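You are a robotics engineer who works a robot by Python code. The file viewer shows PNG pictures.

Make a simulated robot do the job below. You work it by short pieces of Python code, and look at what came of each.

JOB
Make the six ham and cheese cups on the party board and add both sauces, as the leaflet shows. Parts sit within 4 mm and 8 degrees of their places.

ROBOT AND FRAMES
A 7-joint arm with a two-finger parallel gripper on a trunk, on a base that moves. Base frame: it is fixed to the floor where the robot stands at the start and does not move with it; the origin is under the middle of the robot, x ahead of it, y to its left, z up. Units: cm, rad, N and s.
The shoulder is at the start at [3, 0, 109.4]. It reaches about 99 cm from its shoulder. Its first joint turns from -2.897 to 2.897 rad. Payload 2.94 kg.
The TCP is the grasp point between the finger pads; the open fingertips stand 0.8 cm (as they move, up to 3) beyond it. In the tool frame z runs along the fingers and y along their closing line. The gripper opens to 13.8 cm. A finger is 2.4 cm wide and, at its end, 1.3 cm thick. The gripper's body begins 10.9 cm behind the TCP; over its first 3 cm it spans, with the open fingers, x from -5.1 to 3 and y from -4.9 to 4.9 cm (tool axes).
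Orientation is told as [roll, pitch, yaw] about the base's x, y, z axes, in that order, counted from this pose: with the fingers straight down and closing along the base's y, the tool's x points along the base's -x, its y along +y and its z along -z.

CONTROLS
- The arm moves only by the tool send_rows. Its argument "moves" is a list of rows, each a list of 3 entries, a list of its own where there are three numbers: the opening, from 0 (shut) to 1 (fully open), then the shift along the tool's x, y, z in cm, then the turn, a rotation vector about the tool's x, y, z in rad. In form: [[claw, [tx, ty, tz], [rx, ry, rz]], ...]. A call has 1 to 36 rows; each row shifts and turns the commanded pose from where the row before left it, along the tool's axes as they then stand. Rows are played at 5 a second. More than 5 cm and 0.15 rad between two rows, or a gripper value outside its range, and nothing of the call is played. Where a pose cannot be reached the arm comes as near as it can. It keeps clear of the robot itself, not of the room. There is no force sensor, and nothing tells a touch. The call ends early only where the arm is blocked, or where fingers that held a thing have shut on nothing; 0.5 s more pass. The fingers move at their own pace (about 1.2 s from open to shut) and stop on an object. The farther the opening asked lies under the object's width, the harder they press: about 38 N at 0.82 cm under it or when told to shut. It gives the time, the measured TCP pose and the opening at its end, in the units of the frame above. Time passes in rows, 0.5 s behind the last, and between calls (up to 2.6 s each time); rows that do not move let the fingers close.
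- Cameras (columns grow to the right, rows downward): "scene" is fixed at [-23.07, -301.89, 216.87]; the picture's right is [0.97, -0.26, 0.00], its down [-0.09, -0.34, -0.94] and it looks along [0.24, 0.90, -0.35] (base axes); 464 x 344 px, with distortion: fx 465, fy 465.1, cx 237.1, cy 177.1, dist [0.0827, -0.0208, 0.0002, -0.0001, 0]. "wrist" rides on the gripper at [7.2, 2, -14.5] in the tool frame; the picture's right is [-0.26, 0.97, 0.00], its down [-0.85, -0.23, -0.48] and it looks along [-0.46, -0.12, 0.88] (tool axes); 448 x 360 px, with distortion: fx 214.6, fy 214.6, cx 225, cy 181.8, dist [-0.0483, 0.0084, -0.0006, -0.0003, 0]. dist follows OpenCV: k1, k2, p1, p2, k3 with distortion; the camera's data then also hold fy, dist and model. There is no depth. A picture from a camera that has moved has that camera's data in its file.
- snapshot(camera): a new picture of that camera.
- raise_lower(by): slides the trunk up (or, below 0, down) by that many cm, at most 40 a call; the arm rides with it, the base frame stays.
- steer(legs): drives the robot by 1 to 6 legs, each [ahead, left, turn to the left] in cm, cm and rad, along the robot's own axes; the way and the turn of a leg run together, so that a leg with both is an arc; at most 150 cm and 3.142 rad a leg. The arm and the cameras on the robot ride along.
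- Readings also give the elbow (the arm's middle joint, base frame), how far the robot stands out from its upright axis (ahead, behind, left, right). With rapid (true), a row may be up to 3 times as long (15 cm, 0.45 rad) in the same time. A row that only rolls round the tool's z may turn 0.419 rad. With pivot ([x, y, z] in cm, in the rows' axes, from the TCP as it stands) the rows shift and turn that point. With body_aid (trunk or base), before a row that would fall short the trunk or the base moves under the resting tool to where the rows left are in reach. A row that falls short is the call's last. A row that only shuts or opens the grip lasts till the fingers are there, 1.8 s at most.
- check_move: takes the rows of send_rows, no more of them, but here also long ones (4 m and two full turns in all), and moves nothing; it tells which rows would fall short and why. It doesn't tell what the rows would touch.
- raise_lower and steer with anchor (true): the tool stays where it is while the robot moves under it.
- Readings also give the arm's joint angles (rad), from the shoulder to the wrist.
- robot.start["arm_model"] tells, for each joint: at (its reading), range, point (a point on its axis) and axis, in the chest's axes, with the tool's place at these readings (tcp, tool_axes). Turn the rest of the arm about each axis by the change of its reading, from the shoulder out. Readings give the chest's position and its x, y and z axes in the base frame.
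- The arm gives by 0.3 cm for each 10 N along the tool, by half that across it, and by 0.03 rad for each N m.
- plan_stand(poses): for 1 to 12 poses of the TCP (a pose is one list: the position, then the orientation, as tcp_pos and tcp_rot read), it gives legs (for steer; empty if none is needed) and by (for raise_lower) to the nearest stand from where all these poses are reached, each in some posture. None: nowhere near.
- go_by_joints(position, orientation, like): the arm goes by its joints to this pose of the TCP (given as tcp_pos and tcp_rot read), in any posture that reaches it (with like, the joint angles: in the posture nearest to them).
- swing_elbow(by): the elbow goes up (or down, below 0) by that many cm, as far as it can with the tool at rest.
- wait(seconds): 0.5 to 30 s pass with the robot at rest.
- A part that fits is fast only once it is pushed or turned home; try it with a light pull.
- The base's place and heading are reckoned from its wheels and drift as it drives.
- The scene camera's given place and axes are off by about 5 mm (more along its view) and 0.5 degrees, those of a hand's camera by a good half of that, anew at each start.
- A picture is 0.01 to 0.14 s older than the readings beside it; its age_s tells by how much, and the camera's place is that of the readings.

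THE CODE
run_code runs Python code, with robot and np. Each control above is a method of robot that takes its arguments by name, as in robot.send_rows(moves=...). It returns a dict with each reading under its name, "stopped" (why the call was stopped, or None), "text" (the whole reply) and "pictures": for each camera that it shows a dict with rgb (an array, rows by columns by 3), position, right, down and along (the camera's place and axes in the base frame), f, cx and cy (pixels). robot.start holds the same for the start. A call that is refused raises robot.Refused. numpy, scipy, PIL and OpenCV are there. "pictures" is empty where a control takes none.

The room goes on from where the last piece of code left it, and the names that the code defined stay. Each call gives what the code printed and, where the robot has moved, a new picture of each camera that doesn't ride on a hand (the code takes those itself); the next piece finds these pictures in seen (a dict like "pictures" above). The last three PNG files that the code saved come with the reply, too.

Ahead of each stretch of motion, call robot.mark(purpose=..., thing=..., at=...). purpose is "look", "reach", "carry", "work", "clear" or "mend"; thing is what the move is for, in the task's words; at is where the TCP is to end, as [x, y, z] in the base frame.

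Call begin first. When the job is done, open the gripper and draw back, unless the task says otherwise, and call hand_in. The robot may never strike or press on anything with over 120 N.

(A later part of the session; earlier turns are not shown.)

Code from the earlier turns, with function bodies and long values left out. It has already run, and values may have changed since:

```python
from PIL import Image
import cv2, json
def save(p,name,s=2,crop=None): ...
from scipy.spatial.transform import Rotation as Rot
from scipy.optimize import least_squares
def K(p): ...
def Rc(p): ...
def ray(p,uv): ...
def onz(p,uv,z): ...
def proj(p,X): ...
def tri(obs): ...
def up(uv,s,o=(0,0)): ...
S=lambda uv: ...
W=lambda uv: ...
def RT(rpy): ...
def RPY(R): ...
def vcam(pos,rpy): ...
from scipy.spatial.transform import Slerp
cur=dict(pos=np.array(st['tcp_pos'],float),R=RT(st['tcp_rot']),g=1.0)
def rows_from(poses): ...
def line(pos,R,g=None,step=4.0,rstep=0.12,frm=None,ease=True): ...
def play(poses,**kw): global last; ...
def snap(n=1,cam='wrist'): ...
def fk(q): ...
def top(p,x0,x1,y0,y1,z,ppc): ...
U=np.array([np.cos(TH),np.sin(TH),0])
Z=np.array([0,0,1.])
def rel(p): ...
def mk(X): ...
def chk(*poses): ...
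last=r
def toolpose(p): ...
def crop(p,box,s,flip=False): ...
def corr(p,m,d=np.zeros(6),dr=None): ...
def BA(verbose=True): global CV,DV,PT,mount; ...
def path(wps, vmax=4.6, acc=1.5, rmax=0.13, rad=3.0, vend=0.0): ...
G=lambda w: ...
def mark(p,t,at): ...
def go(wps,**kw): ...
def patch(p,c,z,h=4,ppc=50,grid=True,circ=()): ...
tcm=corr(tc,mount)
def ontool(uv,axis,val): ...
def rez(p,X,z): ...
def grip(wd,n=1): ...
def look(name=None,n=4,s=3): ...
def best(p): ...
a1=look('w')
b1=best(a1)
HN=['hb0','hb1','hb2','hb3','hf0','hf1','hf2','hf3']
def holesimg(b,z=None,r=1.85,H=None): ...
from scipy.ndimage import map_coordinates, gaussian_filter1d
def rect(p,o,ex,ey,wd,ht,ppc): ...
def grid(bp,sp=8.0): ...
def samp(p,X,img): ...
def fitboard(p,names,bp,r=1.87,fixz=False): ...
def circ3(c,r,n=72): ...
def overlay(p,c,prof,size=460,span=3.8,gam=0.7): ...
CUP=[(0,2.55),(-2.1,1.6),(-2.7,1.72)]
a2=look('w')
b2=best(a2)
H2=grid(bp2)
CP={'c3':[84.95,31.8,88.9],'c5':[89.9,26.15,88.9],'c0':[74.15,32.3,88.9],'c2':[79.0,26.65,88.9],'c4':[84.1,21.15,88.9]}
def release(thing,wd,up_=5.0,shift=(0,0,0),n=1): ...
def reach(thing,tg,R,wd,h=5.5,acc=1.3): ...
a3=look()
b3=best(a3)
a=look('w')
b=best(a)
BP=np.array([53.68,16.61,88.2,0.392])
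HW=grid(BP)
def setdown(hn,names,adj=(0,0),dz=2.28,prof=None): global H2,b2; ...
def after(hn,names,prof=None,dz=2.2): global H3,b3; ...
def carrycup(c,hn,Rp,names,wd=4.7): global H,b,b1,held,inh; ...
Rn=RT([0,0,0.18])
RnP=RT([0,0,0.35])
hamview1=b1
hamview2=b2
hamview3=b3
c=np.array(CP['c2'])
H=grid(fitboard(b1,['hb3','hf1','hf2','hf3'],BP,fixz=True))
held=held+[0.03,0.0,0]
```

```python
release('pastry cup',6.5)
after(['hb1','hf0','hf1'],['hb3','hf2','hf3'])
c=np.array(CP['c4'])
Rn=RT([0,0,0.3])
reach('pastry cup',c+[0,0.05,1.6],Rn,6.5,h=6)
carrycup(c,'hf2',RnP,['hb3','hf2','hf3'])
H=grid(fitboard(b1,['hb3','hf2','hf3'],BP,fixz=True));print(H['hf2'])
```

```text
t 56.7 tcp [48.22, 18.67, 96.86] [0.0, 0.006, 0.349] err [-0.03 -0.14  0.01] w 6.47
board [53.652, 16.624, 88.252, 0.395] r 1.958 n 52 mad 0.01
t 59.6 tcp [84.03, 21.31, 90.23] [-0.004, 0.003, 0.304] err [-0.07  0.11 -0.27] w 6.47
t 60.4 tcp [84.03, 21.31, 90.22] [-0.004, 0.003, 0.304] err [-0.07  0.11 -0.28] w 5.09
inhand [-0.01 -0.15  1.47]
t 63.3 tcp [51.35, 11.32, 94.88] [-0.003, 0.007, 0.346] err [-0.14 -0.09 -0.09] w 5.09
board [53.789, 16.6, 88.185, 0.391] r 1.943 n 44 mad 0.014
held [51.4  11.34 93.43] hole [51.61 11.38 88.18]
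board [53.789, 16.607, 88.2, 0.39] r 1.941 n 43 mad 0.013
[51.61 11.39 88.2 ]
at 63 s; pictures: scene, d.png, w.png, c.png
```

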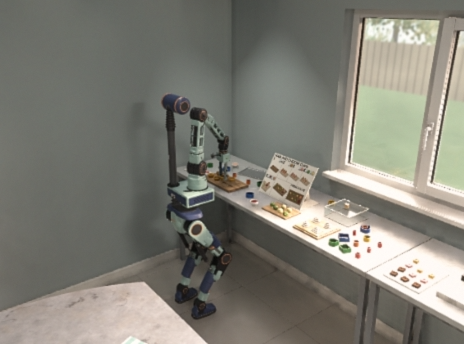

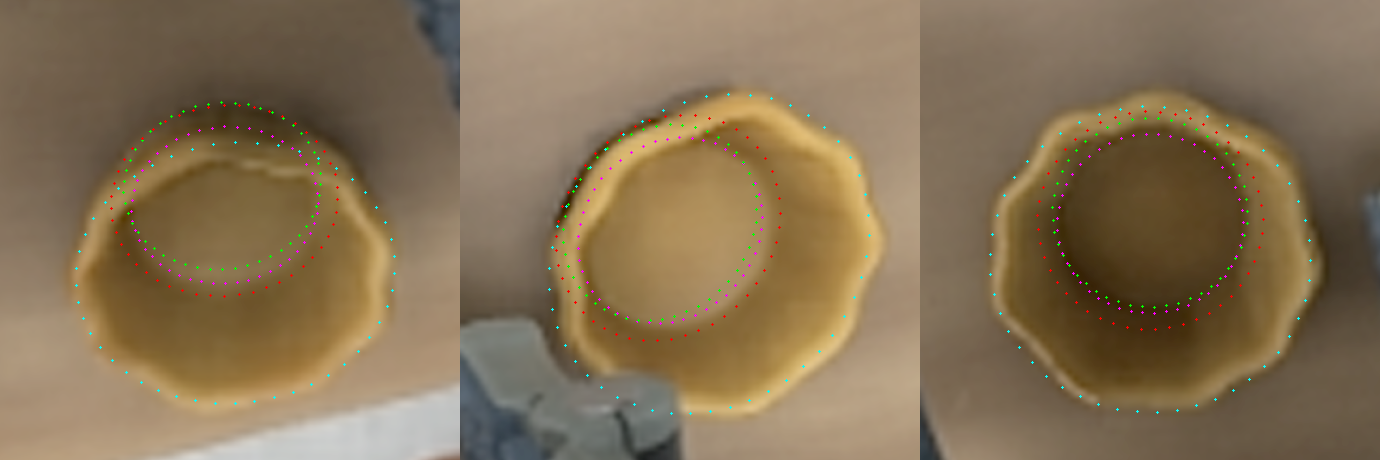

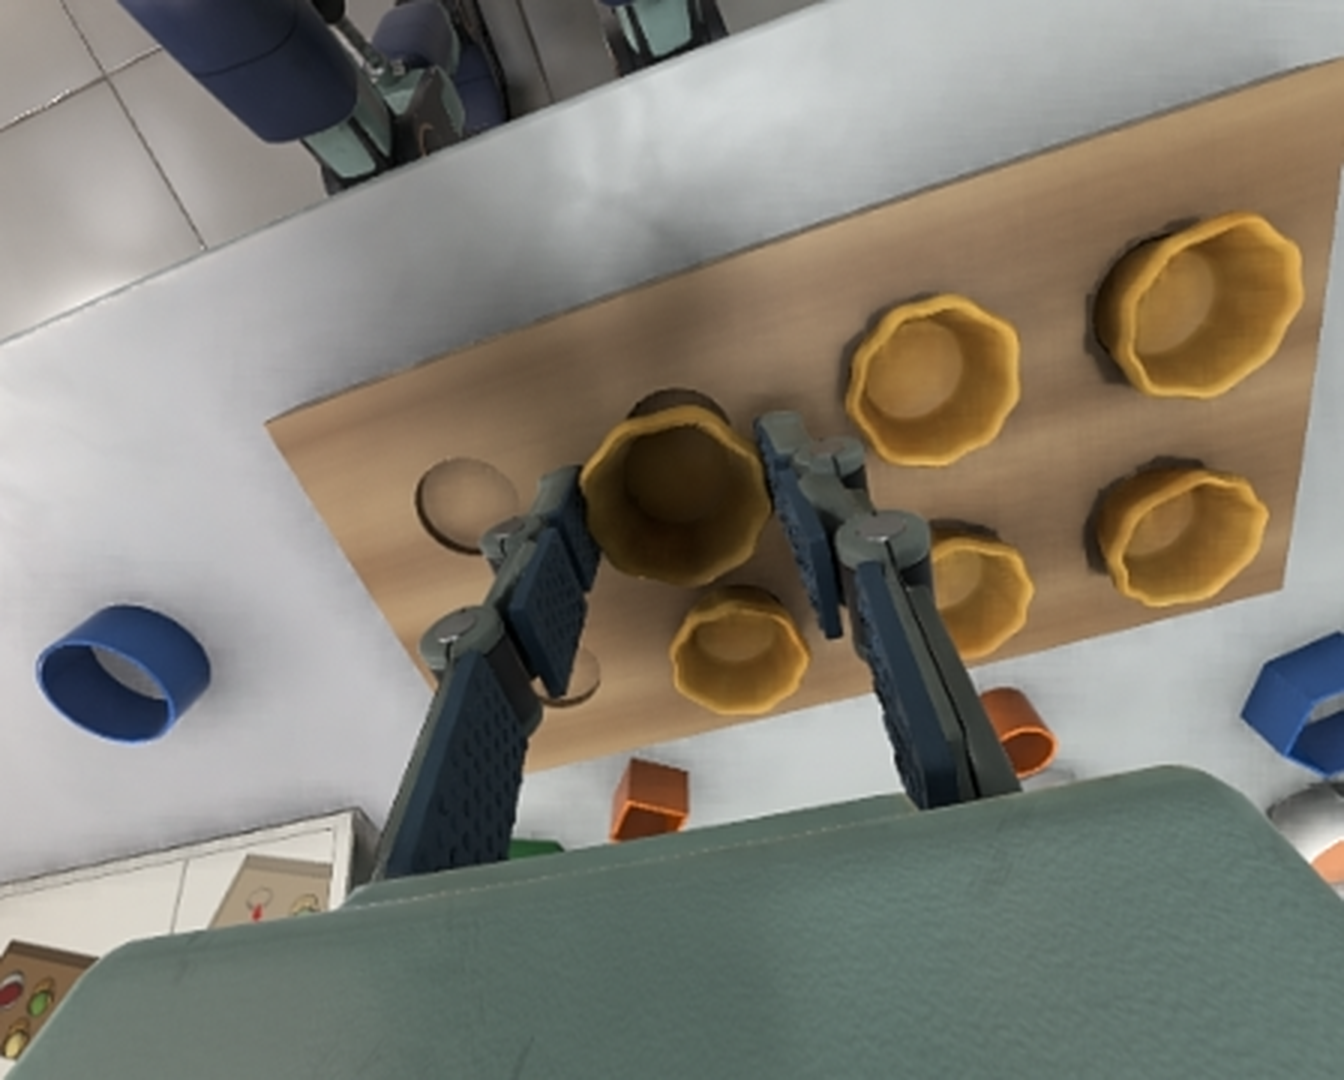

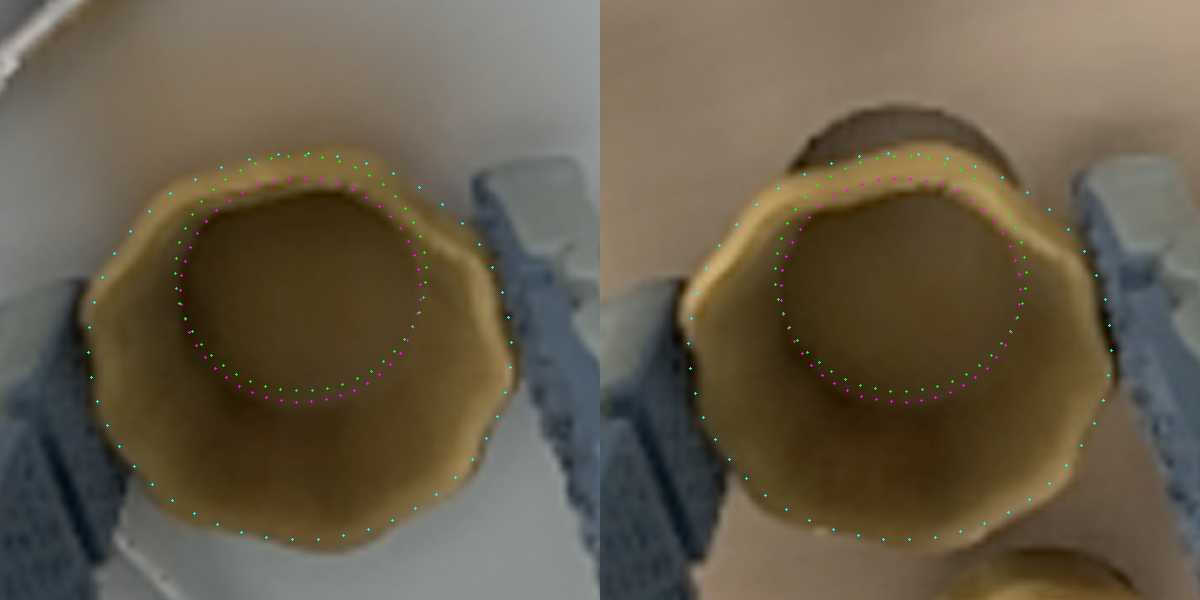

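```python
setdown('hf2',['hb3','hf3'],adj=(-0.07,0.0))
HO={'m0':[(CV['w2'],(1154,289)),(CV['w3'],(1162,103)),(hamview1,(1083,314)),(hamview2,(1139,331))],
'm1':[(CV['w2'],(1161,383)),(CV['w3'],(1128,228)),(hamview1,(1063,464)),(hamview2,(1109,500))],
'm2':[(CV['w2'],(1247,342)),(CV['w3'],(1222,217)),(hamview1,(1194,432)),(hamview2,(1258,464))],
'm3':[(CV['w2'],(1312,183))]}
for k in ['m0','m1','m2']: print(k,*tri(HO[k]))
Image.fromarray(np.hstack([top(v,25,55,30,62,87.3,22) for v in (CV['w2'],hamview3)])).save('t.png')
HAM=[(0,1.5),(-0.8,1.5)]
Image.fromarray(np.hstack([overlay(hamview2,tri(HO[k])[0],HAM,460,2.6,1.5) for k in ['m0','m1','m2']])).save('d.png')
```

```text
d [ 0.14  0.04 -2.95]
t 64.8 tcp [51.7, 11.49, 92.06] [-0.001, 0.007, 0.346] err [0.07 0.04 0.04] w 5.09
board [53.694, 16.54, 88.12, 0.395] r 1.969 n 30 mad 0.015
rel to hole [0.15 0.14 2.48]
m0 [ 43.    49.74 110.59] [array([-252.2, -131.9]), array([-172.1,  -36.1]), array([242759.5,  67546.7]), array([-1.11e+04, -2.99e+08])]
m1 [ 47.79  53.6  112.23] [array([-117.3, -139.6]), array([-192.4,  -30.1]), array([93396.7, 40801.7]), array([8.51e+08, 4.21e+08])]
m2 [ 46.44  56.73 111.68] [array([  55. , -131.3]), array([-143.2,  -35.4]), array([151756.5,  53205.4]), array([1.64e+09, 6.60e+08])]
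Traceback (most recent call last):
  File "code32", line 10, in <module>
    Image.fromarray(np.hstack([overlay(hamview2,tri(HO[k])[0],HAM,460,2.6,1.5) for k in ['m0','m1','m2']])).save('d.png')
                               ~~~~~~~^^^^^^^^^^^^^^^^^^^^^^^^^^^^^^^^^^^^^^^^
  File "code19", line 10, in overlay
    for u in (proj(p,circ3(c+[0,0,dz],r_,48))-m+hw)*s_: cv2.circle(im,(int(round(u[0])),int(round(u[1]))),1,col,-1)
                                                        ~~~~~~~~~~^^^^^^^^^^^^^^^^^^^^^^^^^^^^^^^^^^^^^^^^^^^^^^^^^
cv2.error: OpenCV(4.12.0) :-1: error: (-5:Bad argument) in function 'circle'
> Overload resolution failed:
>  - Can't parse 'center'. Sequence item with index 1 has a wrong type
>  - Can't parse 'center'. Sequence item with index 1 has a wrong type
at 65 s; pictures: scene, w.png, c.png, t.png
```

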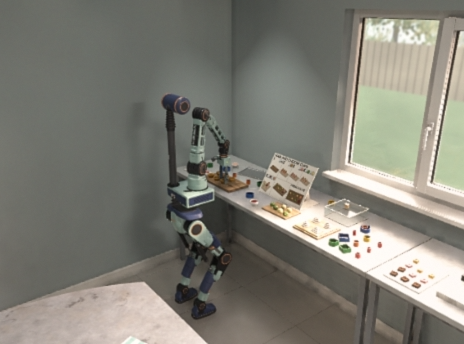

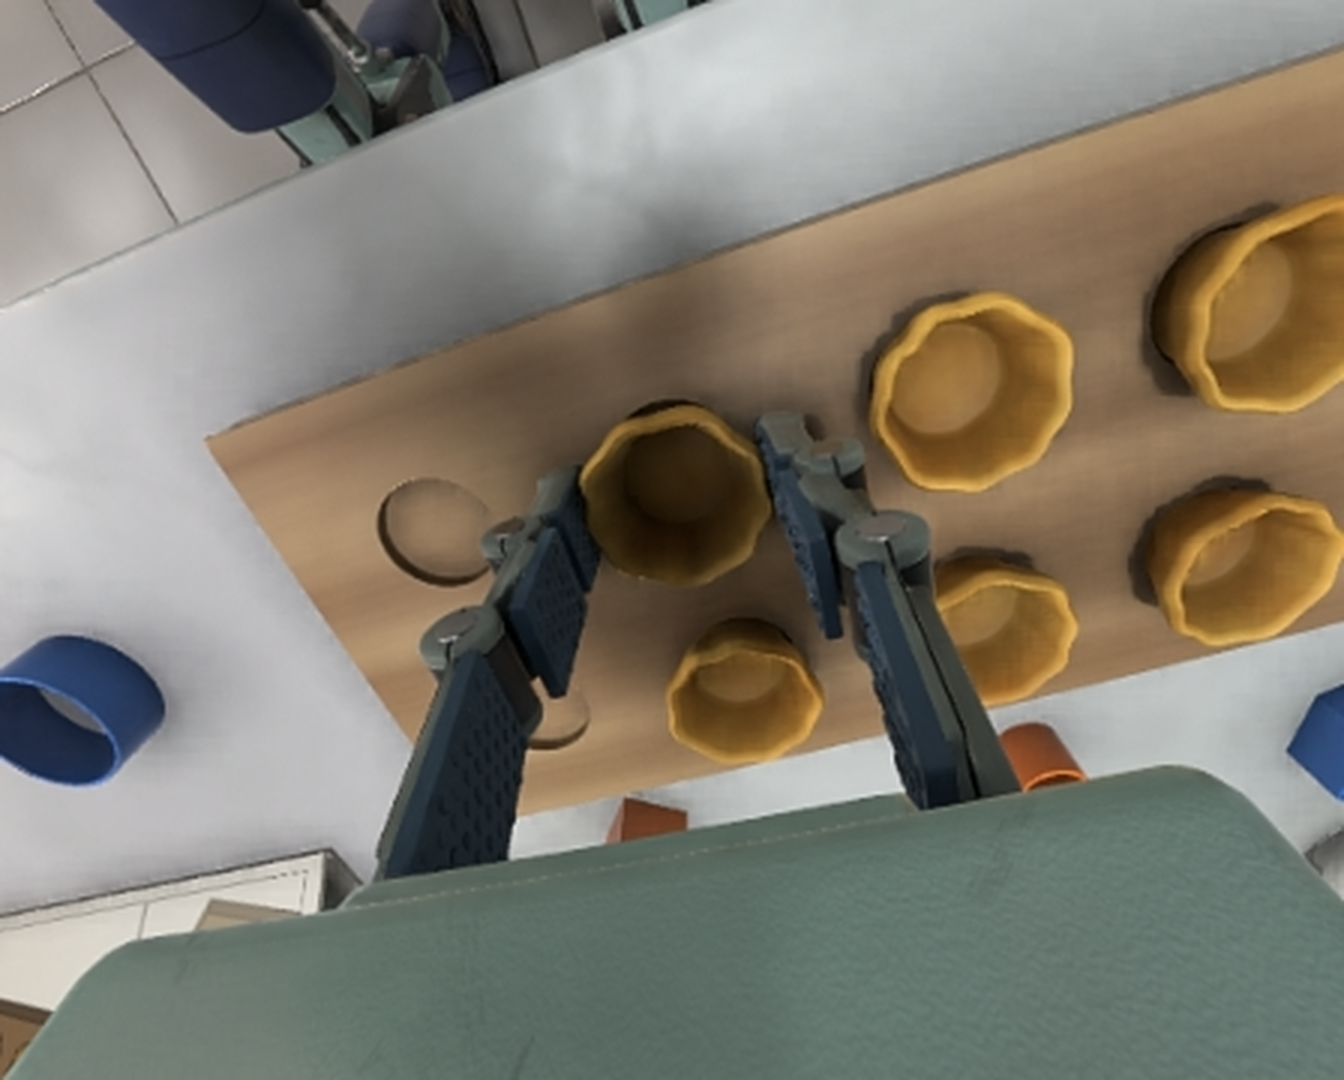

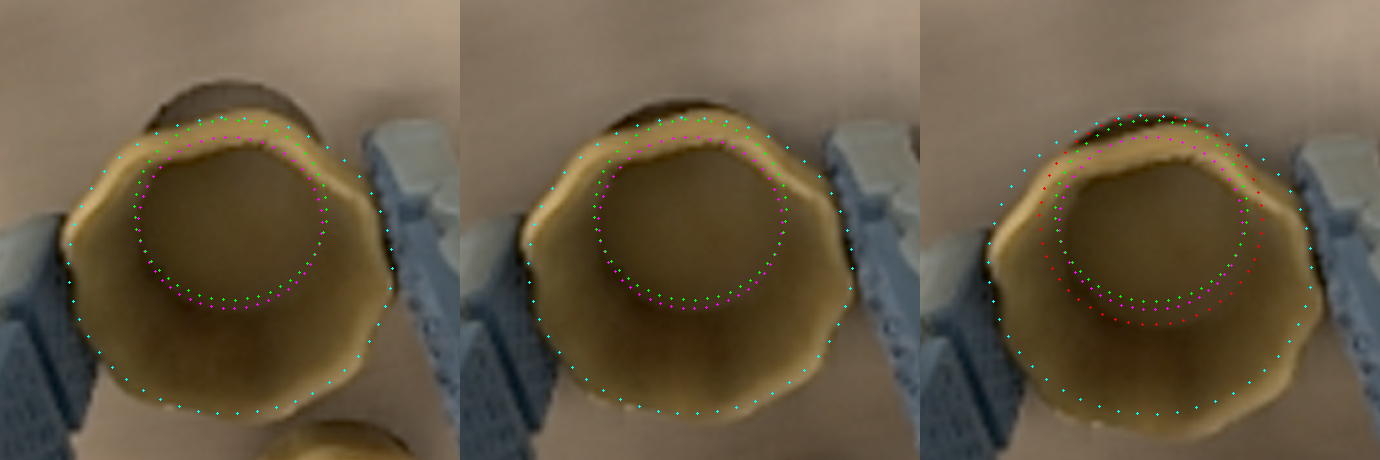

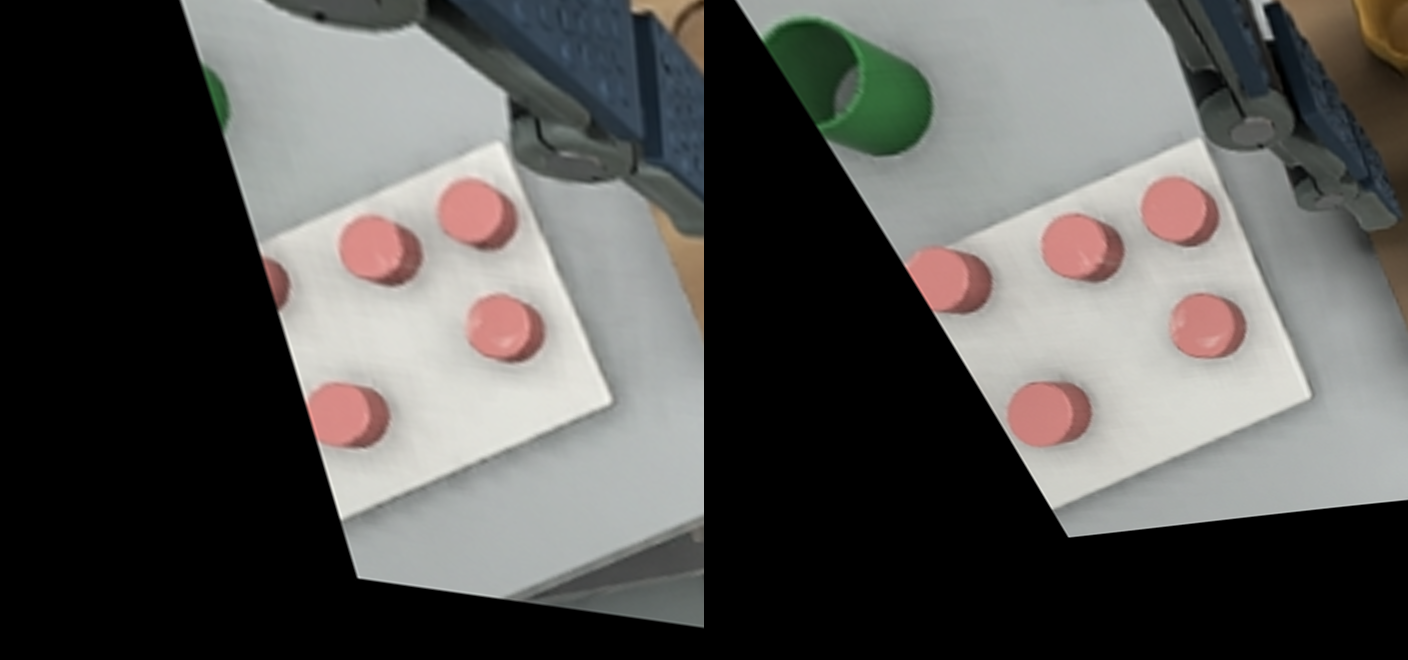

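```python
def nudge(d,hn,names,prof=None,dz=2.28):
    global b2,H2
    prof=prof or CUP
    play([(cur['pos']+np.array(d),cur['R'],cur['g'])])
    b2=best(look());H2=grid(fitboard(b2,names,BP))
    hd=b2['tp']+b2['tR']@(b1['tR'].T@(held-b1['tp']));print('rel to hole',hd-H2[hn])
    Image.fromarray(np.hstack([overlay(b1,held,prof,460),overlay(b2,hd,prof,460),overlay(b2,H2[hn]+[0,0,dz-0.08],prof+[(-dz+0.08,1.95)],460)])).save('c.png')
nudge([-0.18,-0.12,-0.13],'hf2',['hb3','hf3'])
for k in ['m0','m1','m2']: HO[k]=[(p,W(u)) for p,u in HO[k]];print(k,*tri(HO[k]))
HAM=[(0,1.5),(-1.0,1.5)]
Image.fromarray(np.vstack([np.hstack([overlay(v,tri(HO[k])[0],HAM,460,2.6,1.5) for k in ['m0','m1','m2']]) for v in (hamview2,hamview3)])).save('d.png')
```

```text
t 65.2 tcp [51.39, 11.26, 91.95] [-0.001, 0.007, 0.346] err [-0.06 -0.07  0.06] w 5.09
board [53.682, 16.657, 88.227, 0.39] r 1.944 n 31 mad 0.013
rel to hole [-0.06 -0.09  2.16]
m0 [40.03 38.88 87.9 ] [array([0.5, 0.6]), array([0. , 0.3]), array([ 0. , -0.9]), array([-0.7, -0.5])]
m1 [45.15 40.06 87.98] [array([0.3, 0.5]), array([0.1, 0. ]), array([-0. , -0.5]), array([-0.4, -0.4])]
m2 [43.51 44.37 88.05] [array([0.3, 0.3]), array([-0., -0.]), array([ 0. , -0.4]), array([-0.3, -0.2])]
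at 65 s; pictures: scene, c.png, d.png
```

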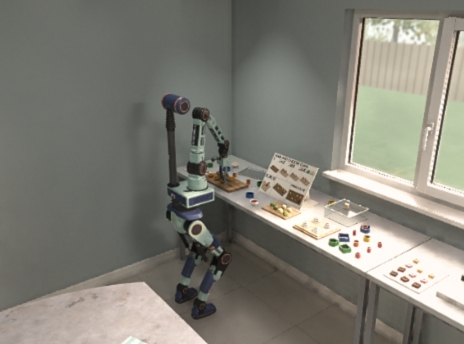

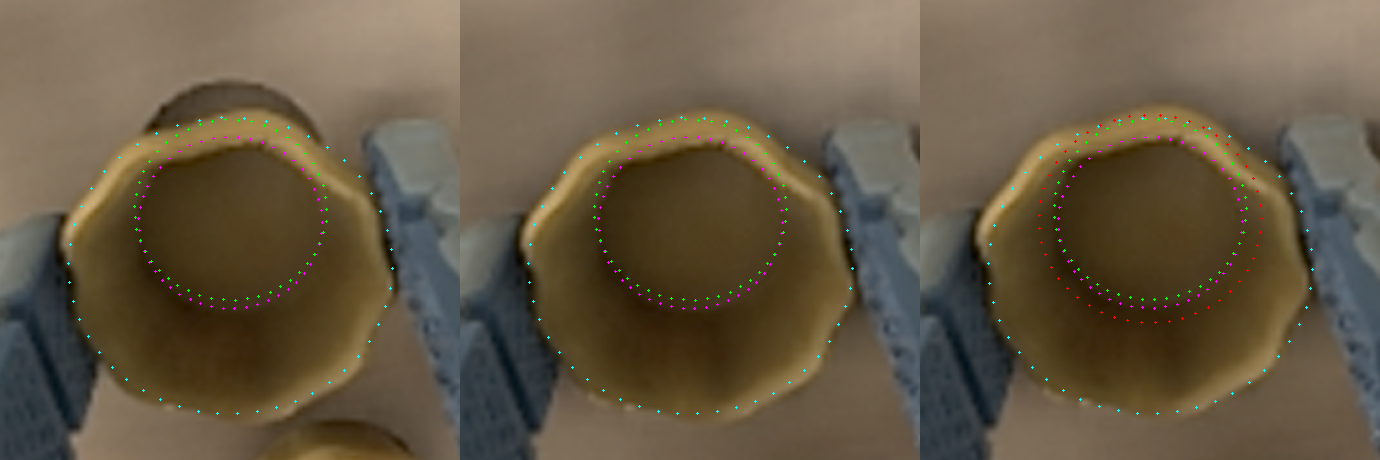

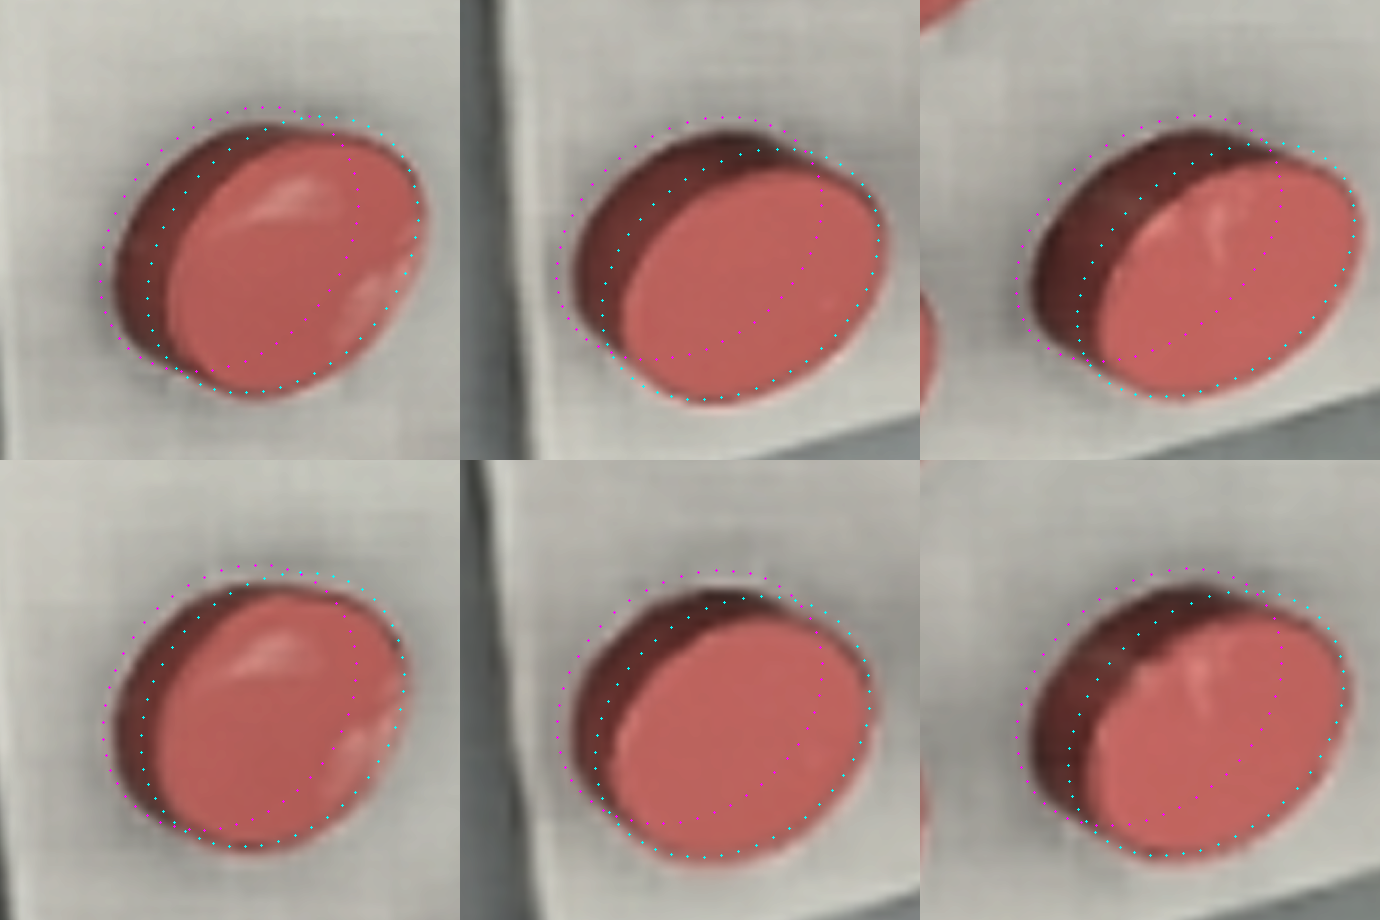

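```python
release('pastry cup',6.5)
after(['hf0','hf1','hf2'],['hb3','hf3'])
def support(p,c,prof,nrm):
    q=np.vstack([proj(p,circ3(np.array(c)+[0,0,dz],r_,90)) for dz,r_ in prof]);D=q@nrm.T;j=D.argmax(0);return q[j],D.max(0)
an_=np.linspace(0,2*np.pi,72,endpoint=False);NR=np.c_[np.cos(an_),np.sin(an_)]
def feat(p,kind):
    a=p['rgb'].astype(float)+2;R_,G_,B_=a[...,0],a[...,1],a[...,2]
    if kind=='ham': return (R_-G_)/(R_+G_),0.13,0.08
    if kind=='cup': return (R_-B_)/(R_+B_),0.38,0.36
def edges(p,c,prof,kind,win):
    F,tin,tout=feat(p,kind);q,_=support(p,c,prof,NR);ts=np.arange(-win,win+.01,0.1);E=[]
    for i in range(len(NR)):
        uv=q[i]+ts[:,None]*NR[i]
        if uv.min()<1 or uv[:,0].max()>446 or uv[:,1].max()>358: continue
        v=map_coordinates(F,[uv[:,1],uv[:,0]],order=3);d=gaussian_filter1d(v,3,order=1,mode='nearest');j=d.argmin()
        if 4<j<len(ts)-5 and v[max(j-18,0)]>tin and v[min(j+18,len(ts)-1)]<tout and (kind!='cup' or v[min(j+18,len(ts)-1)]>0.1): E.append((i,uv[j]@NR[i]))
    return np.array([e_[0] for e_ in E],int),np.array([e_[1] for e_ in E])
def fitsil(ps,c,prof,kind,freez=False,wins=(7,4,3)):
    c=np.array(c,float)
    for win in wins:
        Es=[edges(p,c,prof,kind,win) for p in ps]
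        mkc=lambda x: np.r_[x[:2],x[2] if freez else c[2]]
        f=lambda x: np.concatenate([support(p,mkc(x),prof,NR[E[0]])[1]-E[1] for p,E in zip(ps,Es) if len(E[0])])
        s_=least_squares(f,c[:3 if freez else 2],loss='cauchy',f_scale=0.5 if kind!='cup' else 1.2);c=mkc(s_.x)
    return c,len(s_.fun),round(float(np.median(abs(s_.fun))),2),round(float(np.median(s_.fun)),2)
hv=[CV['w3'],hamview1,hamview2,hamview3,best(a1),best(a2),best(a3)]
HAM=[(0,1.4),(-1.15,1.4)]
MP={k:fitsil(hv,tri(HO[k])[0],HAM,'ham',True)[0] for k in ['m0','m1','m2']}
Es={k:[edges(p,MP[k],HAM,'ham',3) for p in hv] for k in MP}
def f(x):
    pr=[(0,x[1]),(-x[2],x[1])]
    return np.concatenate([support(p,np.r_[x[3+2*i:5+2*i],x[0]],pr,NR[E[0]])[1]-E[1] for i,k in enumerate(MP) for p,E in zip(hv,Es[k]) if len(E[0])])
s_=least_squares(f,np.r_[88,1.4,1.15,np.ravel([MP[k][:2] for k in MP])],loss='cauchy',f_scale=0.5);print(s_.x,np.median(abs(s_.fun)))
for k,c_ in [('m3',(36.2,46.5,88)),('m4',(42.2,51.2,88))]: print(k,fitsil([hamview3,CV['w2']],np.r_[c_[:2],s_.x[0]],HAM,'ham'))
CUPS=[(0,2.57),(-0.3,2.5)]
for k in HN[:3]+HN[4:7]: 
    r_=fitsil([b3],HW[k]+[0,0,2.2],CUPS,'cup');print(k,r_[0]-H3[k],r_[1:])
```

```text
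t 67.1 tcp [51.56, 11.35, 96.96] [0.0, 0.005, 0.355] err [0.11 0.02 0.07] w 6.47
board [53.595, 16.629, 88.303, 0.392] r 1.918 n 38 mad 0.017
[88.07  1.41  1.05 40.13 38.94 45.26 40.2  43.63 44.58] 0.2717729141756422
m3 (array([36.2 , 46.09, 88.07]), 109, 0.29, 0.09)
m4 (array([42.18, 50.7 , 88.07]), 64, 0.13, 0.0)
hb0 [-0.05 -0.31  2.1 ] (46, 0.79, -0.75)
hb1 [-0.2  -0.16  2.1 ] (15, 0.3, -0.09)
hb2 [-0.15 -0.24  2.1 ] (56, 0.83, -0.54)
hf0 [0.05 0.03 2.1 ] (42, 0.69, -0.69)
hf1 [-0.17 -0.07  2.1 ] (49, 0.55, 0.16)
hf2 [-0.07  0.05  2.1 ] (54, 0.66, 0.2)
at 67 s; pictures: scene, d.png
```

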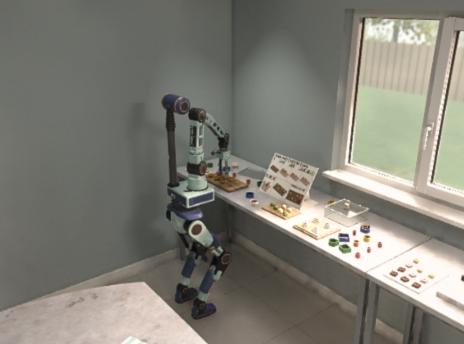

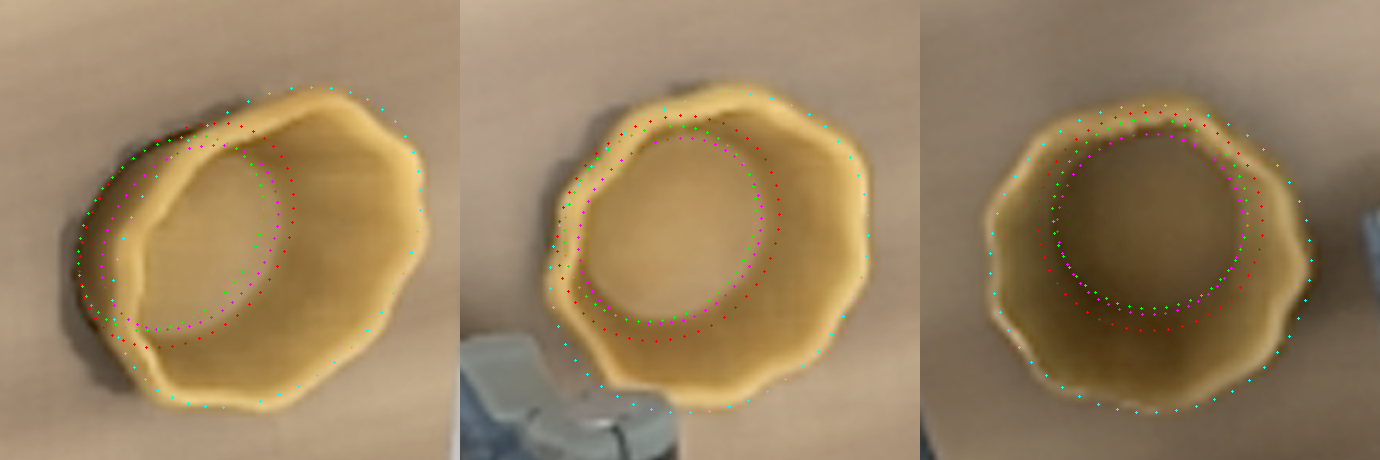

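```python
HAM=[(0,1.41),(-1.02,1.41)]
MP={'m0':[40.13,38.94,88.07],'m1':[45.26,40.2,88.07],'m2':[43.63,44.58,88.07],'m3':[36.2,46.09,88.07],'m4':[42.18,50.7,88.07]}
Rh=RT([0,0,0.95])
c=np.array(MP['m0'])
reach('ham slice',c+[0,0,2.62],Rh,4.0,h=5.5,acc=1.1)
a=look('w');b=best(a)
def hamfit(b,c):
    r1=fitsil([b],c,HAM,'ham');r2=fitsil([b],r1[0],HAM,'ham',True)
    print('ham',r1,'in tool',b['tR'].T@(r1[0]-b['tp']),'freez',r2[0],b['tR'].T@(r2[0]-b['tp']));return r1[0]
c=hamfit(b,c)
def tips(b,ext=3.0):
    box=(190,125,260,190);a=(255*(crop(b,box,14)/255)**0.7).astype(np.uint8)
    for sg in (-1,1):
        for X in [(1.2,b['w']/2*sg,ext),(-1.2,b['w']/2*sg,ext),(1.2,(b['w']/2+1.3)*sg,ext)]:
            q=(proj(tcm,X)-box[:2]+.5)*14; cv2.circle(a,(int(q[0]),int(q[1])),3,(255,255,0),-1)
    Image.fromarray(a).save('f.png')
tips(b)
```

```text
Traceback (most recent call last):
  File "code35", line 6, in <module>
    reach('ham slice',c+[0,0,2.62],Rh,4.0,h=5.5,acc=1.1)
    ~~~~~^^^^^^^^^^^^^^^^^^^^^^^^^^^^^^^^^^^^^^^^^^^^^^^
  File "code22", line 9, in reach
    return go([(tg+[0,0,h],R,G(wd)),(tg,R,G(wd))],rad=2.2,acc=acc)
  File "code13", line 28, in go
    if 'every row' not in t: raise RuntimeError(t)
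                             ^^^^^^^^^^^^^^^^^^^^^
RuntimeError: would fall short: row 8, 9, 10, 11 (row 8: joint 1 at its end (1 is at the shoulder); short by 4.6 cm and 0.087 rad; another posture of the arm reaches the last pose; with body_aid the robot looks for a place from which the rows are in reach)
at 67 s; pictures: scene
```

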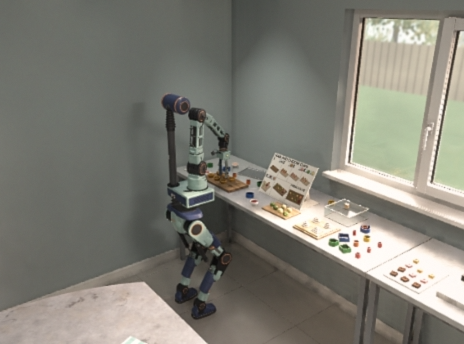

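```python
print(last['text'])
tg=c+[0,0,2.62]
for yaw in [0.35,0.6,0.95,1.3]:
    R=RT([0,0,yaw])
    for via in [None,[52,27,97.5]]:
        wp=[(tg+[0,0,5.5],R,G(4)),(tg,R,G(4))]
        if via: wp=[(np.array(via,float),RT([0,0,(yaw+.35)/2]),G(4))]+wp
        print(yaw,via,robot.check_move(moves=rows_from(path(wp,rad=2.2,acc=1.1)))['text'][:150])
```

```text
t: 67.1
tcp_pos: [51.56, 11.35, 96.96]
tcp_rot: [0.0, 0.005, 0.355]
gripper_width: 6.47
joint angles: [-0.41, -0.047, -0.126, 2.367, -0.005, 0.827, 0.325]
elbow: [29.89, -6.04, 145.31]
joints allow a turn about the tool's z of: [2.618, -3.316]
trunk travel left (down, up): [-31.4, 14.0]
robot x, y, heading: [25.51, -8.35, 0.389]
stands out: [36.6, 28.3, 28.3, 28.3]
chest position: [25.75, -8.25, 109.34]
chest axes: [[0.9251, 0.3798, 0.0], [-0.3798, 0.9251, 0.0], [0.0, 0.0, 1.0]]
0.35 None would fall short: row 8, 9, 10, 12 (row 8: joint 1 at its end (1 is at the shoulder); short by 4.6 cm and 0.0 rad; another posture of the arm reaches 
0.35 [52, 27, 97.5] every row is in reach
0.6 None would fall short: row 8, 9, 10, 12 (row 8: joint 1 at its end (1 is at the shoulder); short by 4.6 cm and 0.035 rad; another posture of the arm reache
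0.6 [52, 27, 97.5] every row is in reach
0.95 None would fall short: row 8, 9, 10, 11 (row 8: joint 1 at its end (1 is at the shoulder); short by 4.6 cm and 0.087 rad; another posture of the arm reache
0.95 [52, 27, 97.5] every row is in reach
1.3 None would fall short: row 8, 9, 10, 11, 12 (row 8: joint 1 at its end (1 is at the shoulder); short by 1.7 cm and 0.052 rad; another posture of the arm re
1.3 [52, 27, 97.5] every row is in reach
at 67 s; pictures: scene
```

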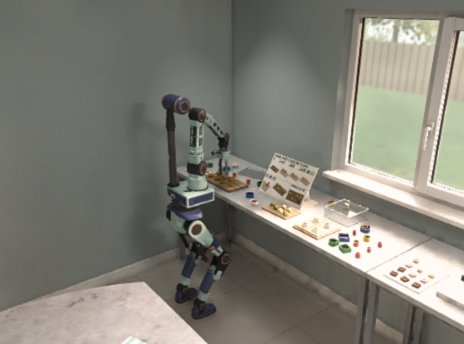

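```python
for off in [0,1,2,4,6]:
  for vm in [4.6,3.5,2.0]:
    via=(cur['pos']+tg+[0,0,5.5])/2+off*U+[0,0,1]
    wp=[(via,RT([0,0,0.65]),G(4)),(tg+[0,0,5.5],Rh,G(4)),(tg,Rh,G(4))]
    print(off,vm,robot.check_move(moves=rows_from(path(wp,rad=2.2,acc=1.1,vmax=vm)))['text'][:120])
```

```text
0 4.6 would fall short: row 8, 9, 10, 11 (row 8: joint 1 at its end (1 is at the shoulder); short by 4.6 cm and 0.087 rad; ano
0 3.5 would fall short: row 8, 9, 10, 11, 12 (row 8: joint 1 at its end (1 is at the shoulder); short by 1.1 cm and 0.017 rad;
0 2.0 would fall short: row 12, 13, 14, 15, 16, 17, 19 (row 12: joint 1 at its end (1 is at the shoulder); short by 0.8 cm and
1 4.6 would fall short: row 8, 9, 10, 11 (row 8: joint 1 at its end (1 is at the shoulder); short by 4.6 cm and 0.087 rad; ano
1 3.5 would fall short: row 8, 9, 10, 11, 12 (row 8: joint 1 at its end (1 is at the shoulder); short by 1.1 cm and 0.017 rad;
1 2.0 every row is in reach
2 4.6 every row is in reach
2 3.5 every row is in reach
2 2.0 every row is in reach
4 4.6 every row is in reach
4 3.5 every row is in reach
4 2.0 every row is in reach
6 4.6 every row is in reach
6 3.5 every row is in reach
6 2.0 every row is in reach
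at 67 s; pictures: scene
```

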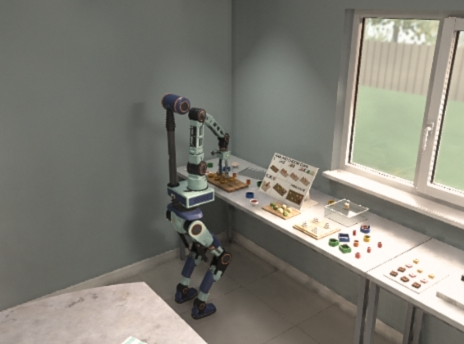

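```python
def bow(p0,R0_,p1,R1_,g,off,n=5):
    sl=Slerp([0,1],Rot.from_matrix([R0_,R1_]))
    return [(p0+(p1-p0)*t+4*t*(1-t)*np.array(off),sl(t).as_matrix(),g) for t in np.arange(1,n+1)/n]
def reach(thing,tg,R,wd,h=5.5,acc=1.1,off=(0,0,0)):
    mark('reach',thing,tg)
    n=int(max(1,min(6,np.linalg.norm(tg+[0,0,h]-cur['pos'])//5)))
    return go(bow(cur['pos'],cur['R'],tg+[0,0,h],R,G(wd),off,n)+[(tg,R,G(wd))],rad=2.2,acc=acc)
r=reach('ham slice',c+[0,0,2.62],Rh,4.0,off=4*U+0.5*Z);print(r['joint angles'])
a=look('w');b=best(a)
def hamfit(b,c):
    r1=fitsil([b],c,HAM,'ham');r2=fitsil([b],r1[0],HAM,'ham',True)
    print('ham',r1,'in tool',b['tR'].T@(r1[0]-b['tp']),'freez',r2[0],b['tR'].T@(r2[0]-b['tp']));return r1[0]
c=hamfit(b,c)
def tips(b,ext=3.0):
    box=(190,125,260,190);a=(255*(crop(b,box,14)/255)**0.7).astype(np.uint8)
    for sg in (-1,1):
        for X in [(1.2,b['w']/2*sg,ext),(-1.2,b['w']/2*sg,ext),(1.2,(b['w']/2+1.3)*sg,ext)]:
            q=(proj(tcm,X)-box[:2]+.5)*14; cv2.circle(a,(int(q[0]),int(q[1])),3,(255,255,0),-1)
    Image.fromarray(a).save('f.png')
tips(b)
```

```text
t 69.9 tcp [40.14, 39.01, 90.9] [-0.001, -0.002, 0.944] err [0.01 0.07 0.21] w 3.96
[-0.843, 0.485, 0.112, 1.848, -0.072, 0.813, 0.435]
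ham (array([40.06, 39.04, 88.07]), 64, 0.21, -0.0) in tool [-0.06  0.09  2.75] freez [40.06 39.04 88.06] [-0.06  0.09  2.76]
at 70 s; pictures: scene, w.png, f.png
```

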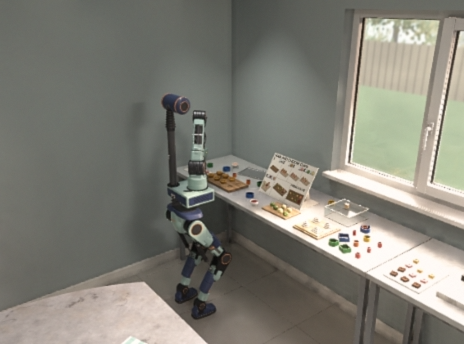

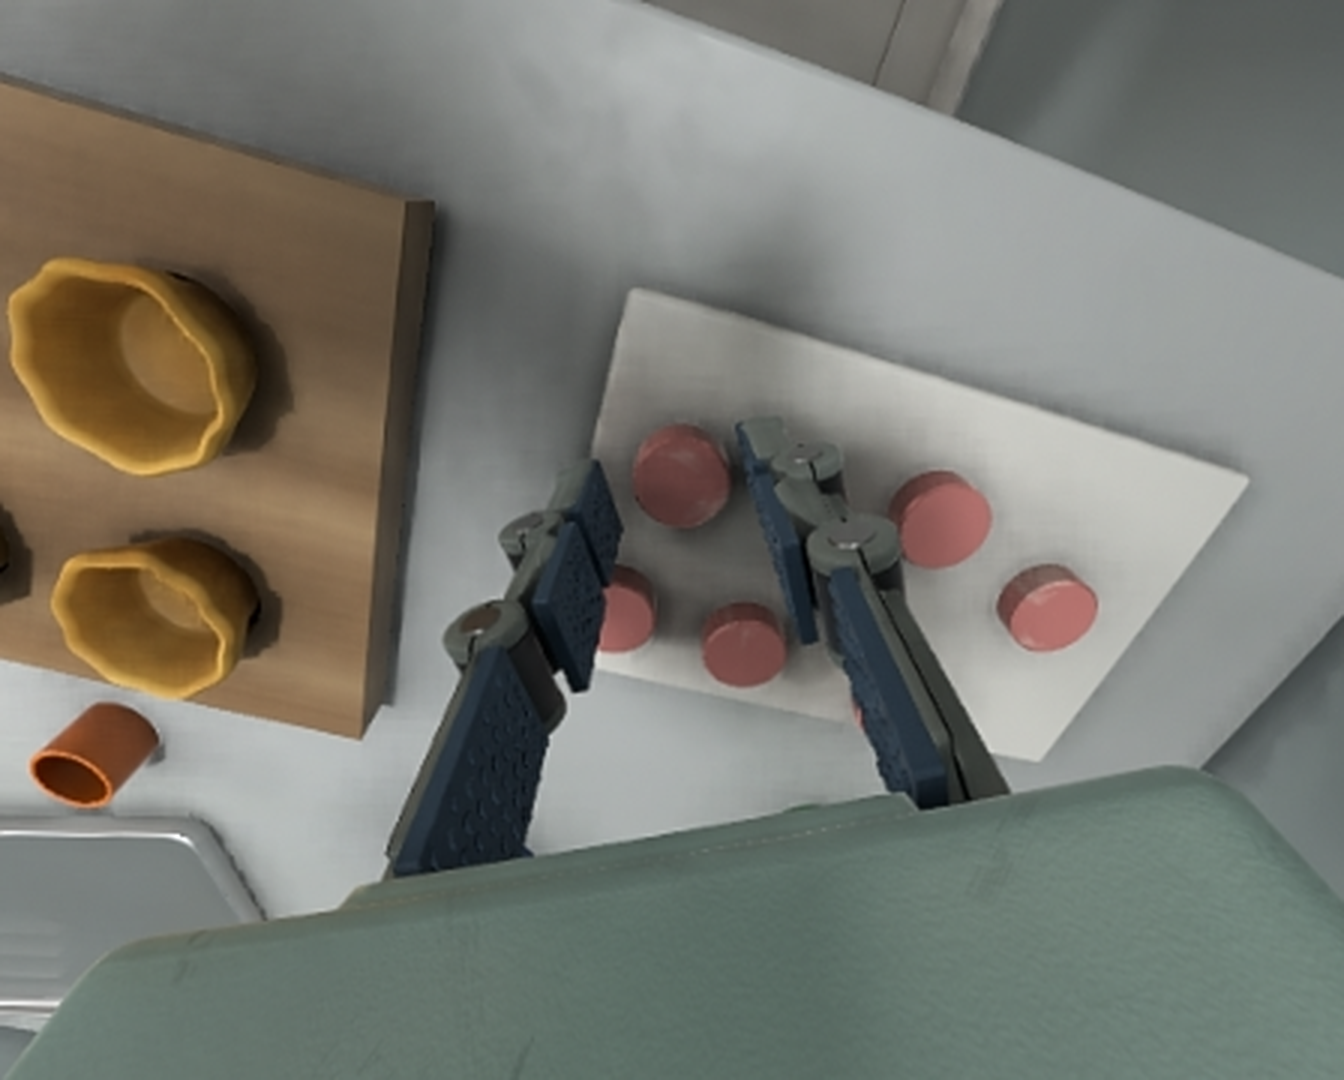

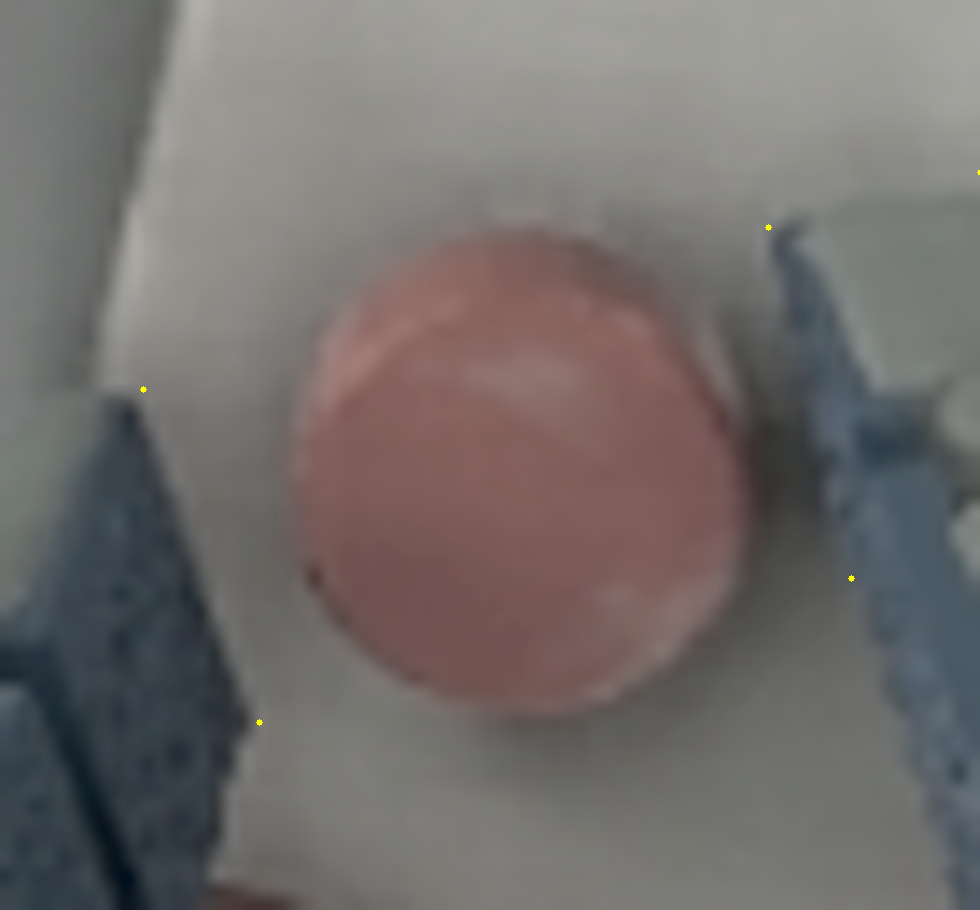

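```python
for k in ['m2','m3']: print(k,fitsil([b],MP[k],HAM,'ham'))
MP['m5']=fitsil([b],onz(b,W((1050,615)),88.07),HAM,'ham')[0];print(MP['m5'])
CO={'hb0':(-.08,-.17),'hb1':(-.03,0),'hb2':(-.03,-.1),'hf0':(.07,.07),'hf1':(-.15,.03),'hf2':(-.08,-.03)}
CW={k:HW[k]+[v[0],v[1],2.2] for k,v in CO.items()}
def carryham(c,hn,Rp,off=(0,0,0)):
    global held,b1,b,inh,cupc
    it=b['tR'].T@(c-b['tp']); dz=it[2]-2.47
    p=cur['pos']-[0,0,dz if abs(dz)>0.08 else 0]
    play([(p,cur['R'],G(2.5))]*2)
    b=best(look());inh=b['tR'].T@(c-b['tp']);inh[1]=0
    assert last['gripper_width']>2.58
    hov=CW[hn]+[0,0,2.6]-Rp@inh;g=cur['g']
    mark('carry','ham slice',hov-[0,0,1.9])
    p1=p+[0,0,6.0];p2=hov+[0,0,1.8];n=int(max(1,min(6,np.linalg.norm(p2-p1)//6)))
    go([(p1,cur['R'],g)]+bow(p1,cur['R'],p2,Rp,g,np.array(off)+0.7*Z,n)+[(hov,Rp,g)],rad=2.5,acc=1.2)
    b1=best(look('w'))
    held=hamfit(b1,b1['tp']+b1['tR']@inh)
    r_=fitsil([b1],CW[hn],CUPS,'cup');cupc=r_[0];print('cup',r_,cupc-CW[hn],'held-cup',held-cupc)
    for k in CW:
        q=proj(b1,CW[k])
        if k!=hn and 20<q[0]<428 and 10<q[1]<260:
            try: r_=fitsil([b1],CW[k],CUPS,'cup');print(' ',k,r_[0]-CW[k],r_[1:])
            except Exception as ex: pass
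    Image.fromarray(np.hstack([overlay(b1,cupc,CUP[:2],600),overlay(b1,held,HAM,600)])).save('c.png')
Rhp=RT([0,0,0.6])
carryham(c,'hb0',Rhp)
```

```text
m2 (array([43.52, 44.66, 88.07]), 71, 0.1, 0.0)
m3 (array([36.17, 46.13, 88.07]), 70, 0.11, -0.09)
[35.98 51.63 88.07]
t 70.3 tcp [40.15, 38.86, 90.48] [0.002, 0.004, 0.952] err [ 0.02 -0.08  0.07] w 2.92
t 72.5 tcp [52.62, 29.07, 95.31] [-0.004, 0.004, 0.602] err [-0.01  0.07 -0.11] w 2.92
ham (array([52.87, 29.17, 92.93]), 25, 0.41, 0.19) in tool [-0.26 -0.04  2.42] freez [52.97 29.2  92.7 ] [-0.36 -0.07  2.65]
cup (array([52.6 , 29.06, 90.4 ]), 16, 0.6, -0.03) [-0.12  0.    0.  ] held-cup [0.27 0.1  2.53]
  hb1 [-0.18  0.1   0.  ] (57, 0.61, -0.38)
  hb2 [-0.1   0.09  0.  ] (50, 0.52, -0.24)
  hf0 [-0.05  0.14  0.  ] (57, 0.72, 0.17)
  hf1 [-0.07  0.17  0.  ] (59, 0.95, -0.22)
  hf2 [-0.13  0.13  0.  ] (48, 0.61, -0.22)
at 73 s; pictures: scene, w.png, c.png
```

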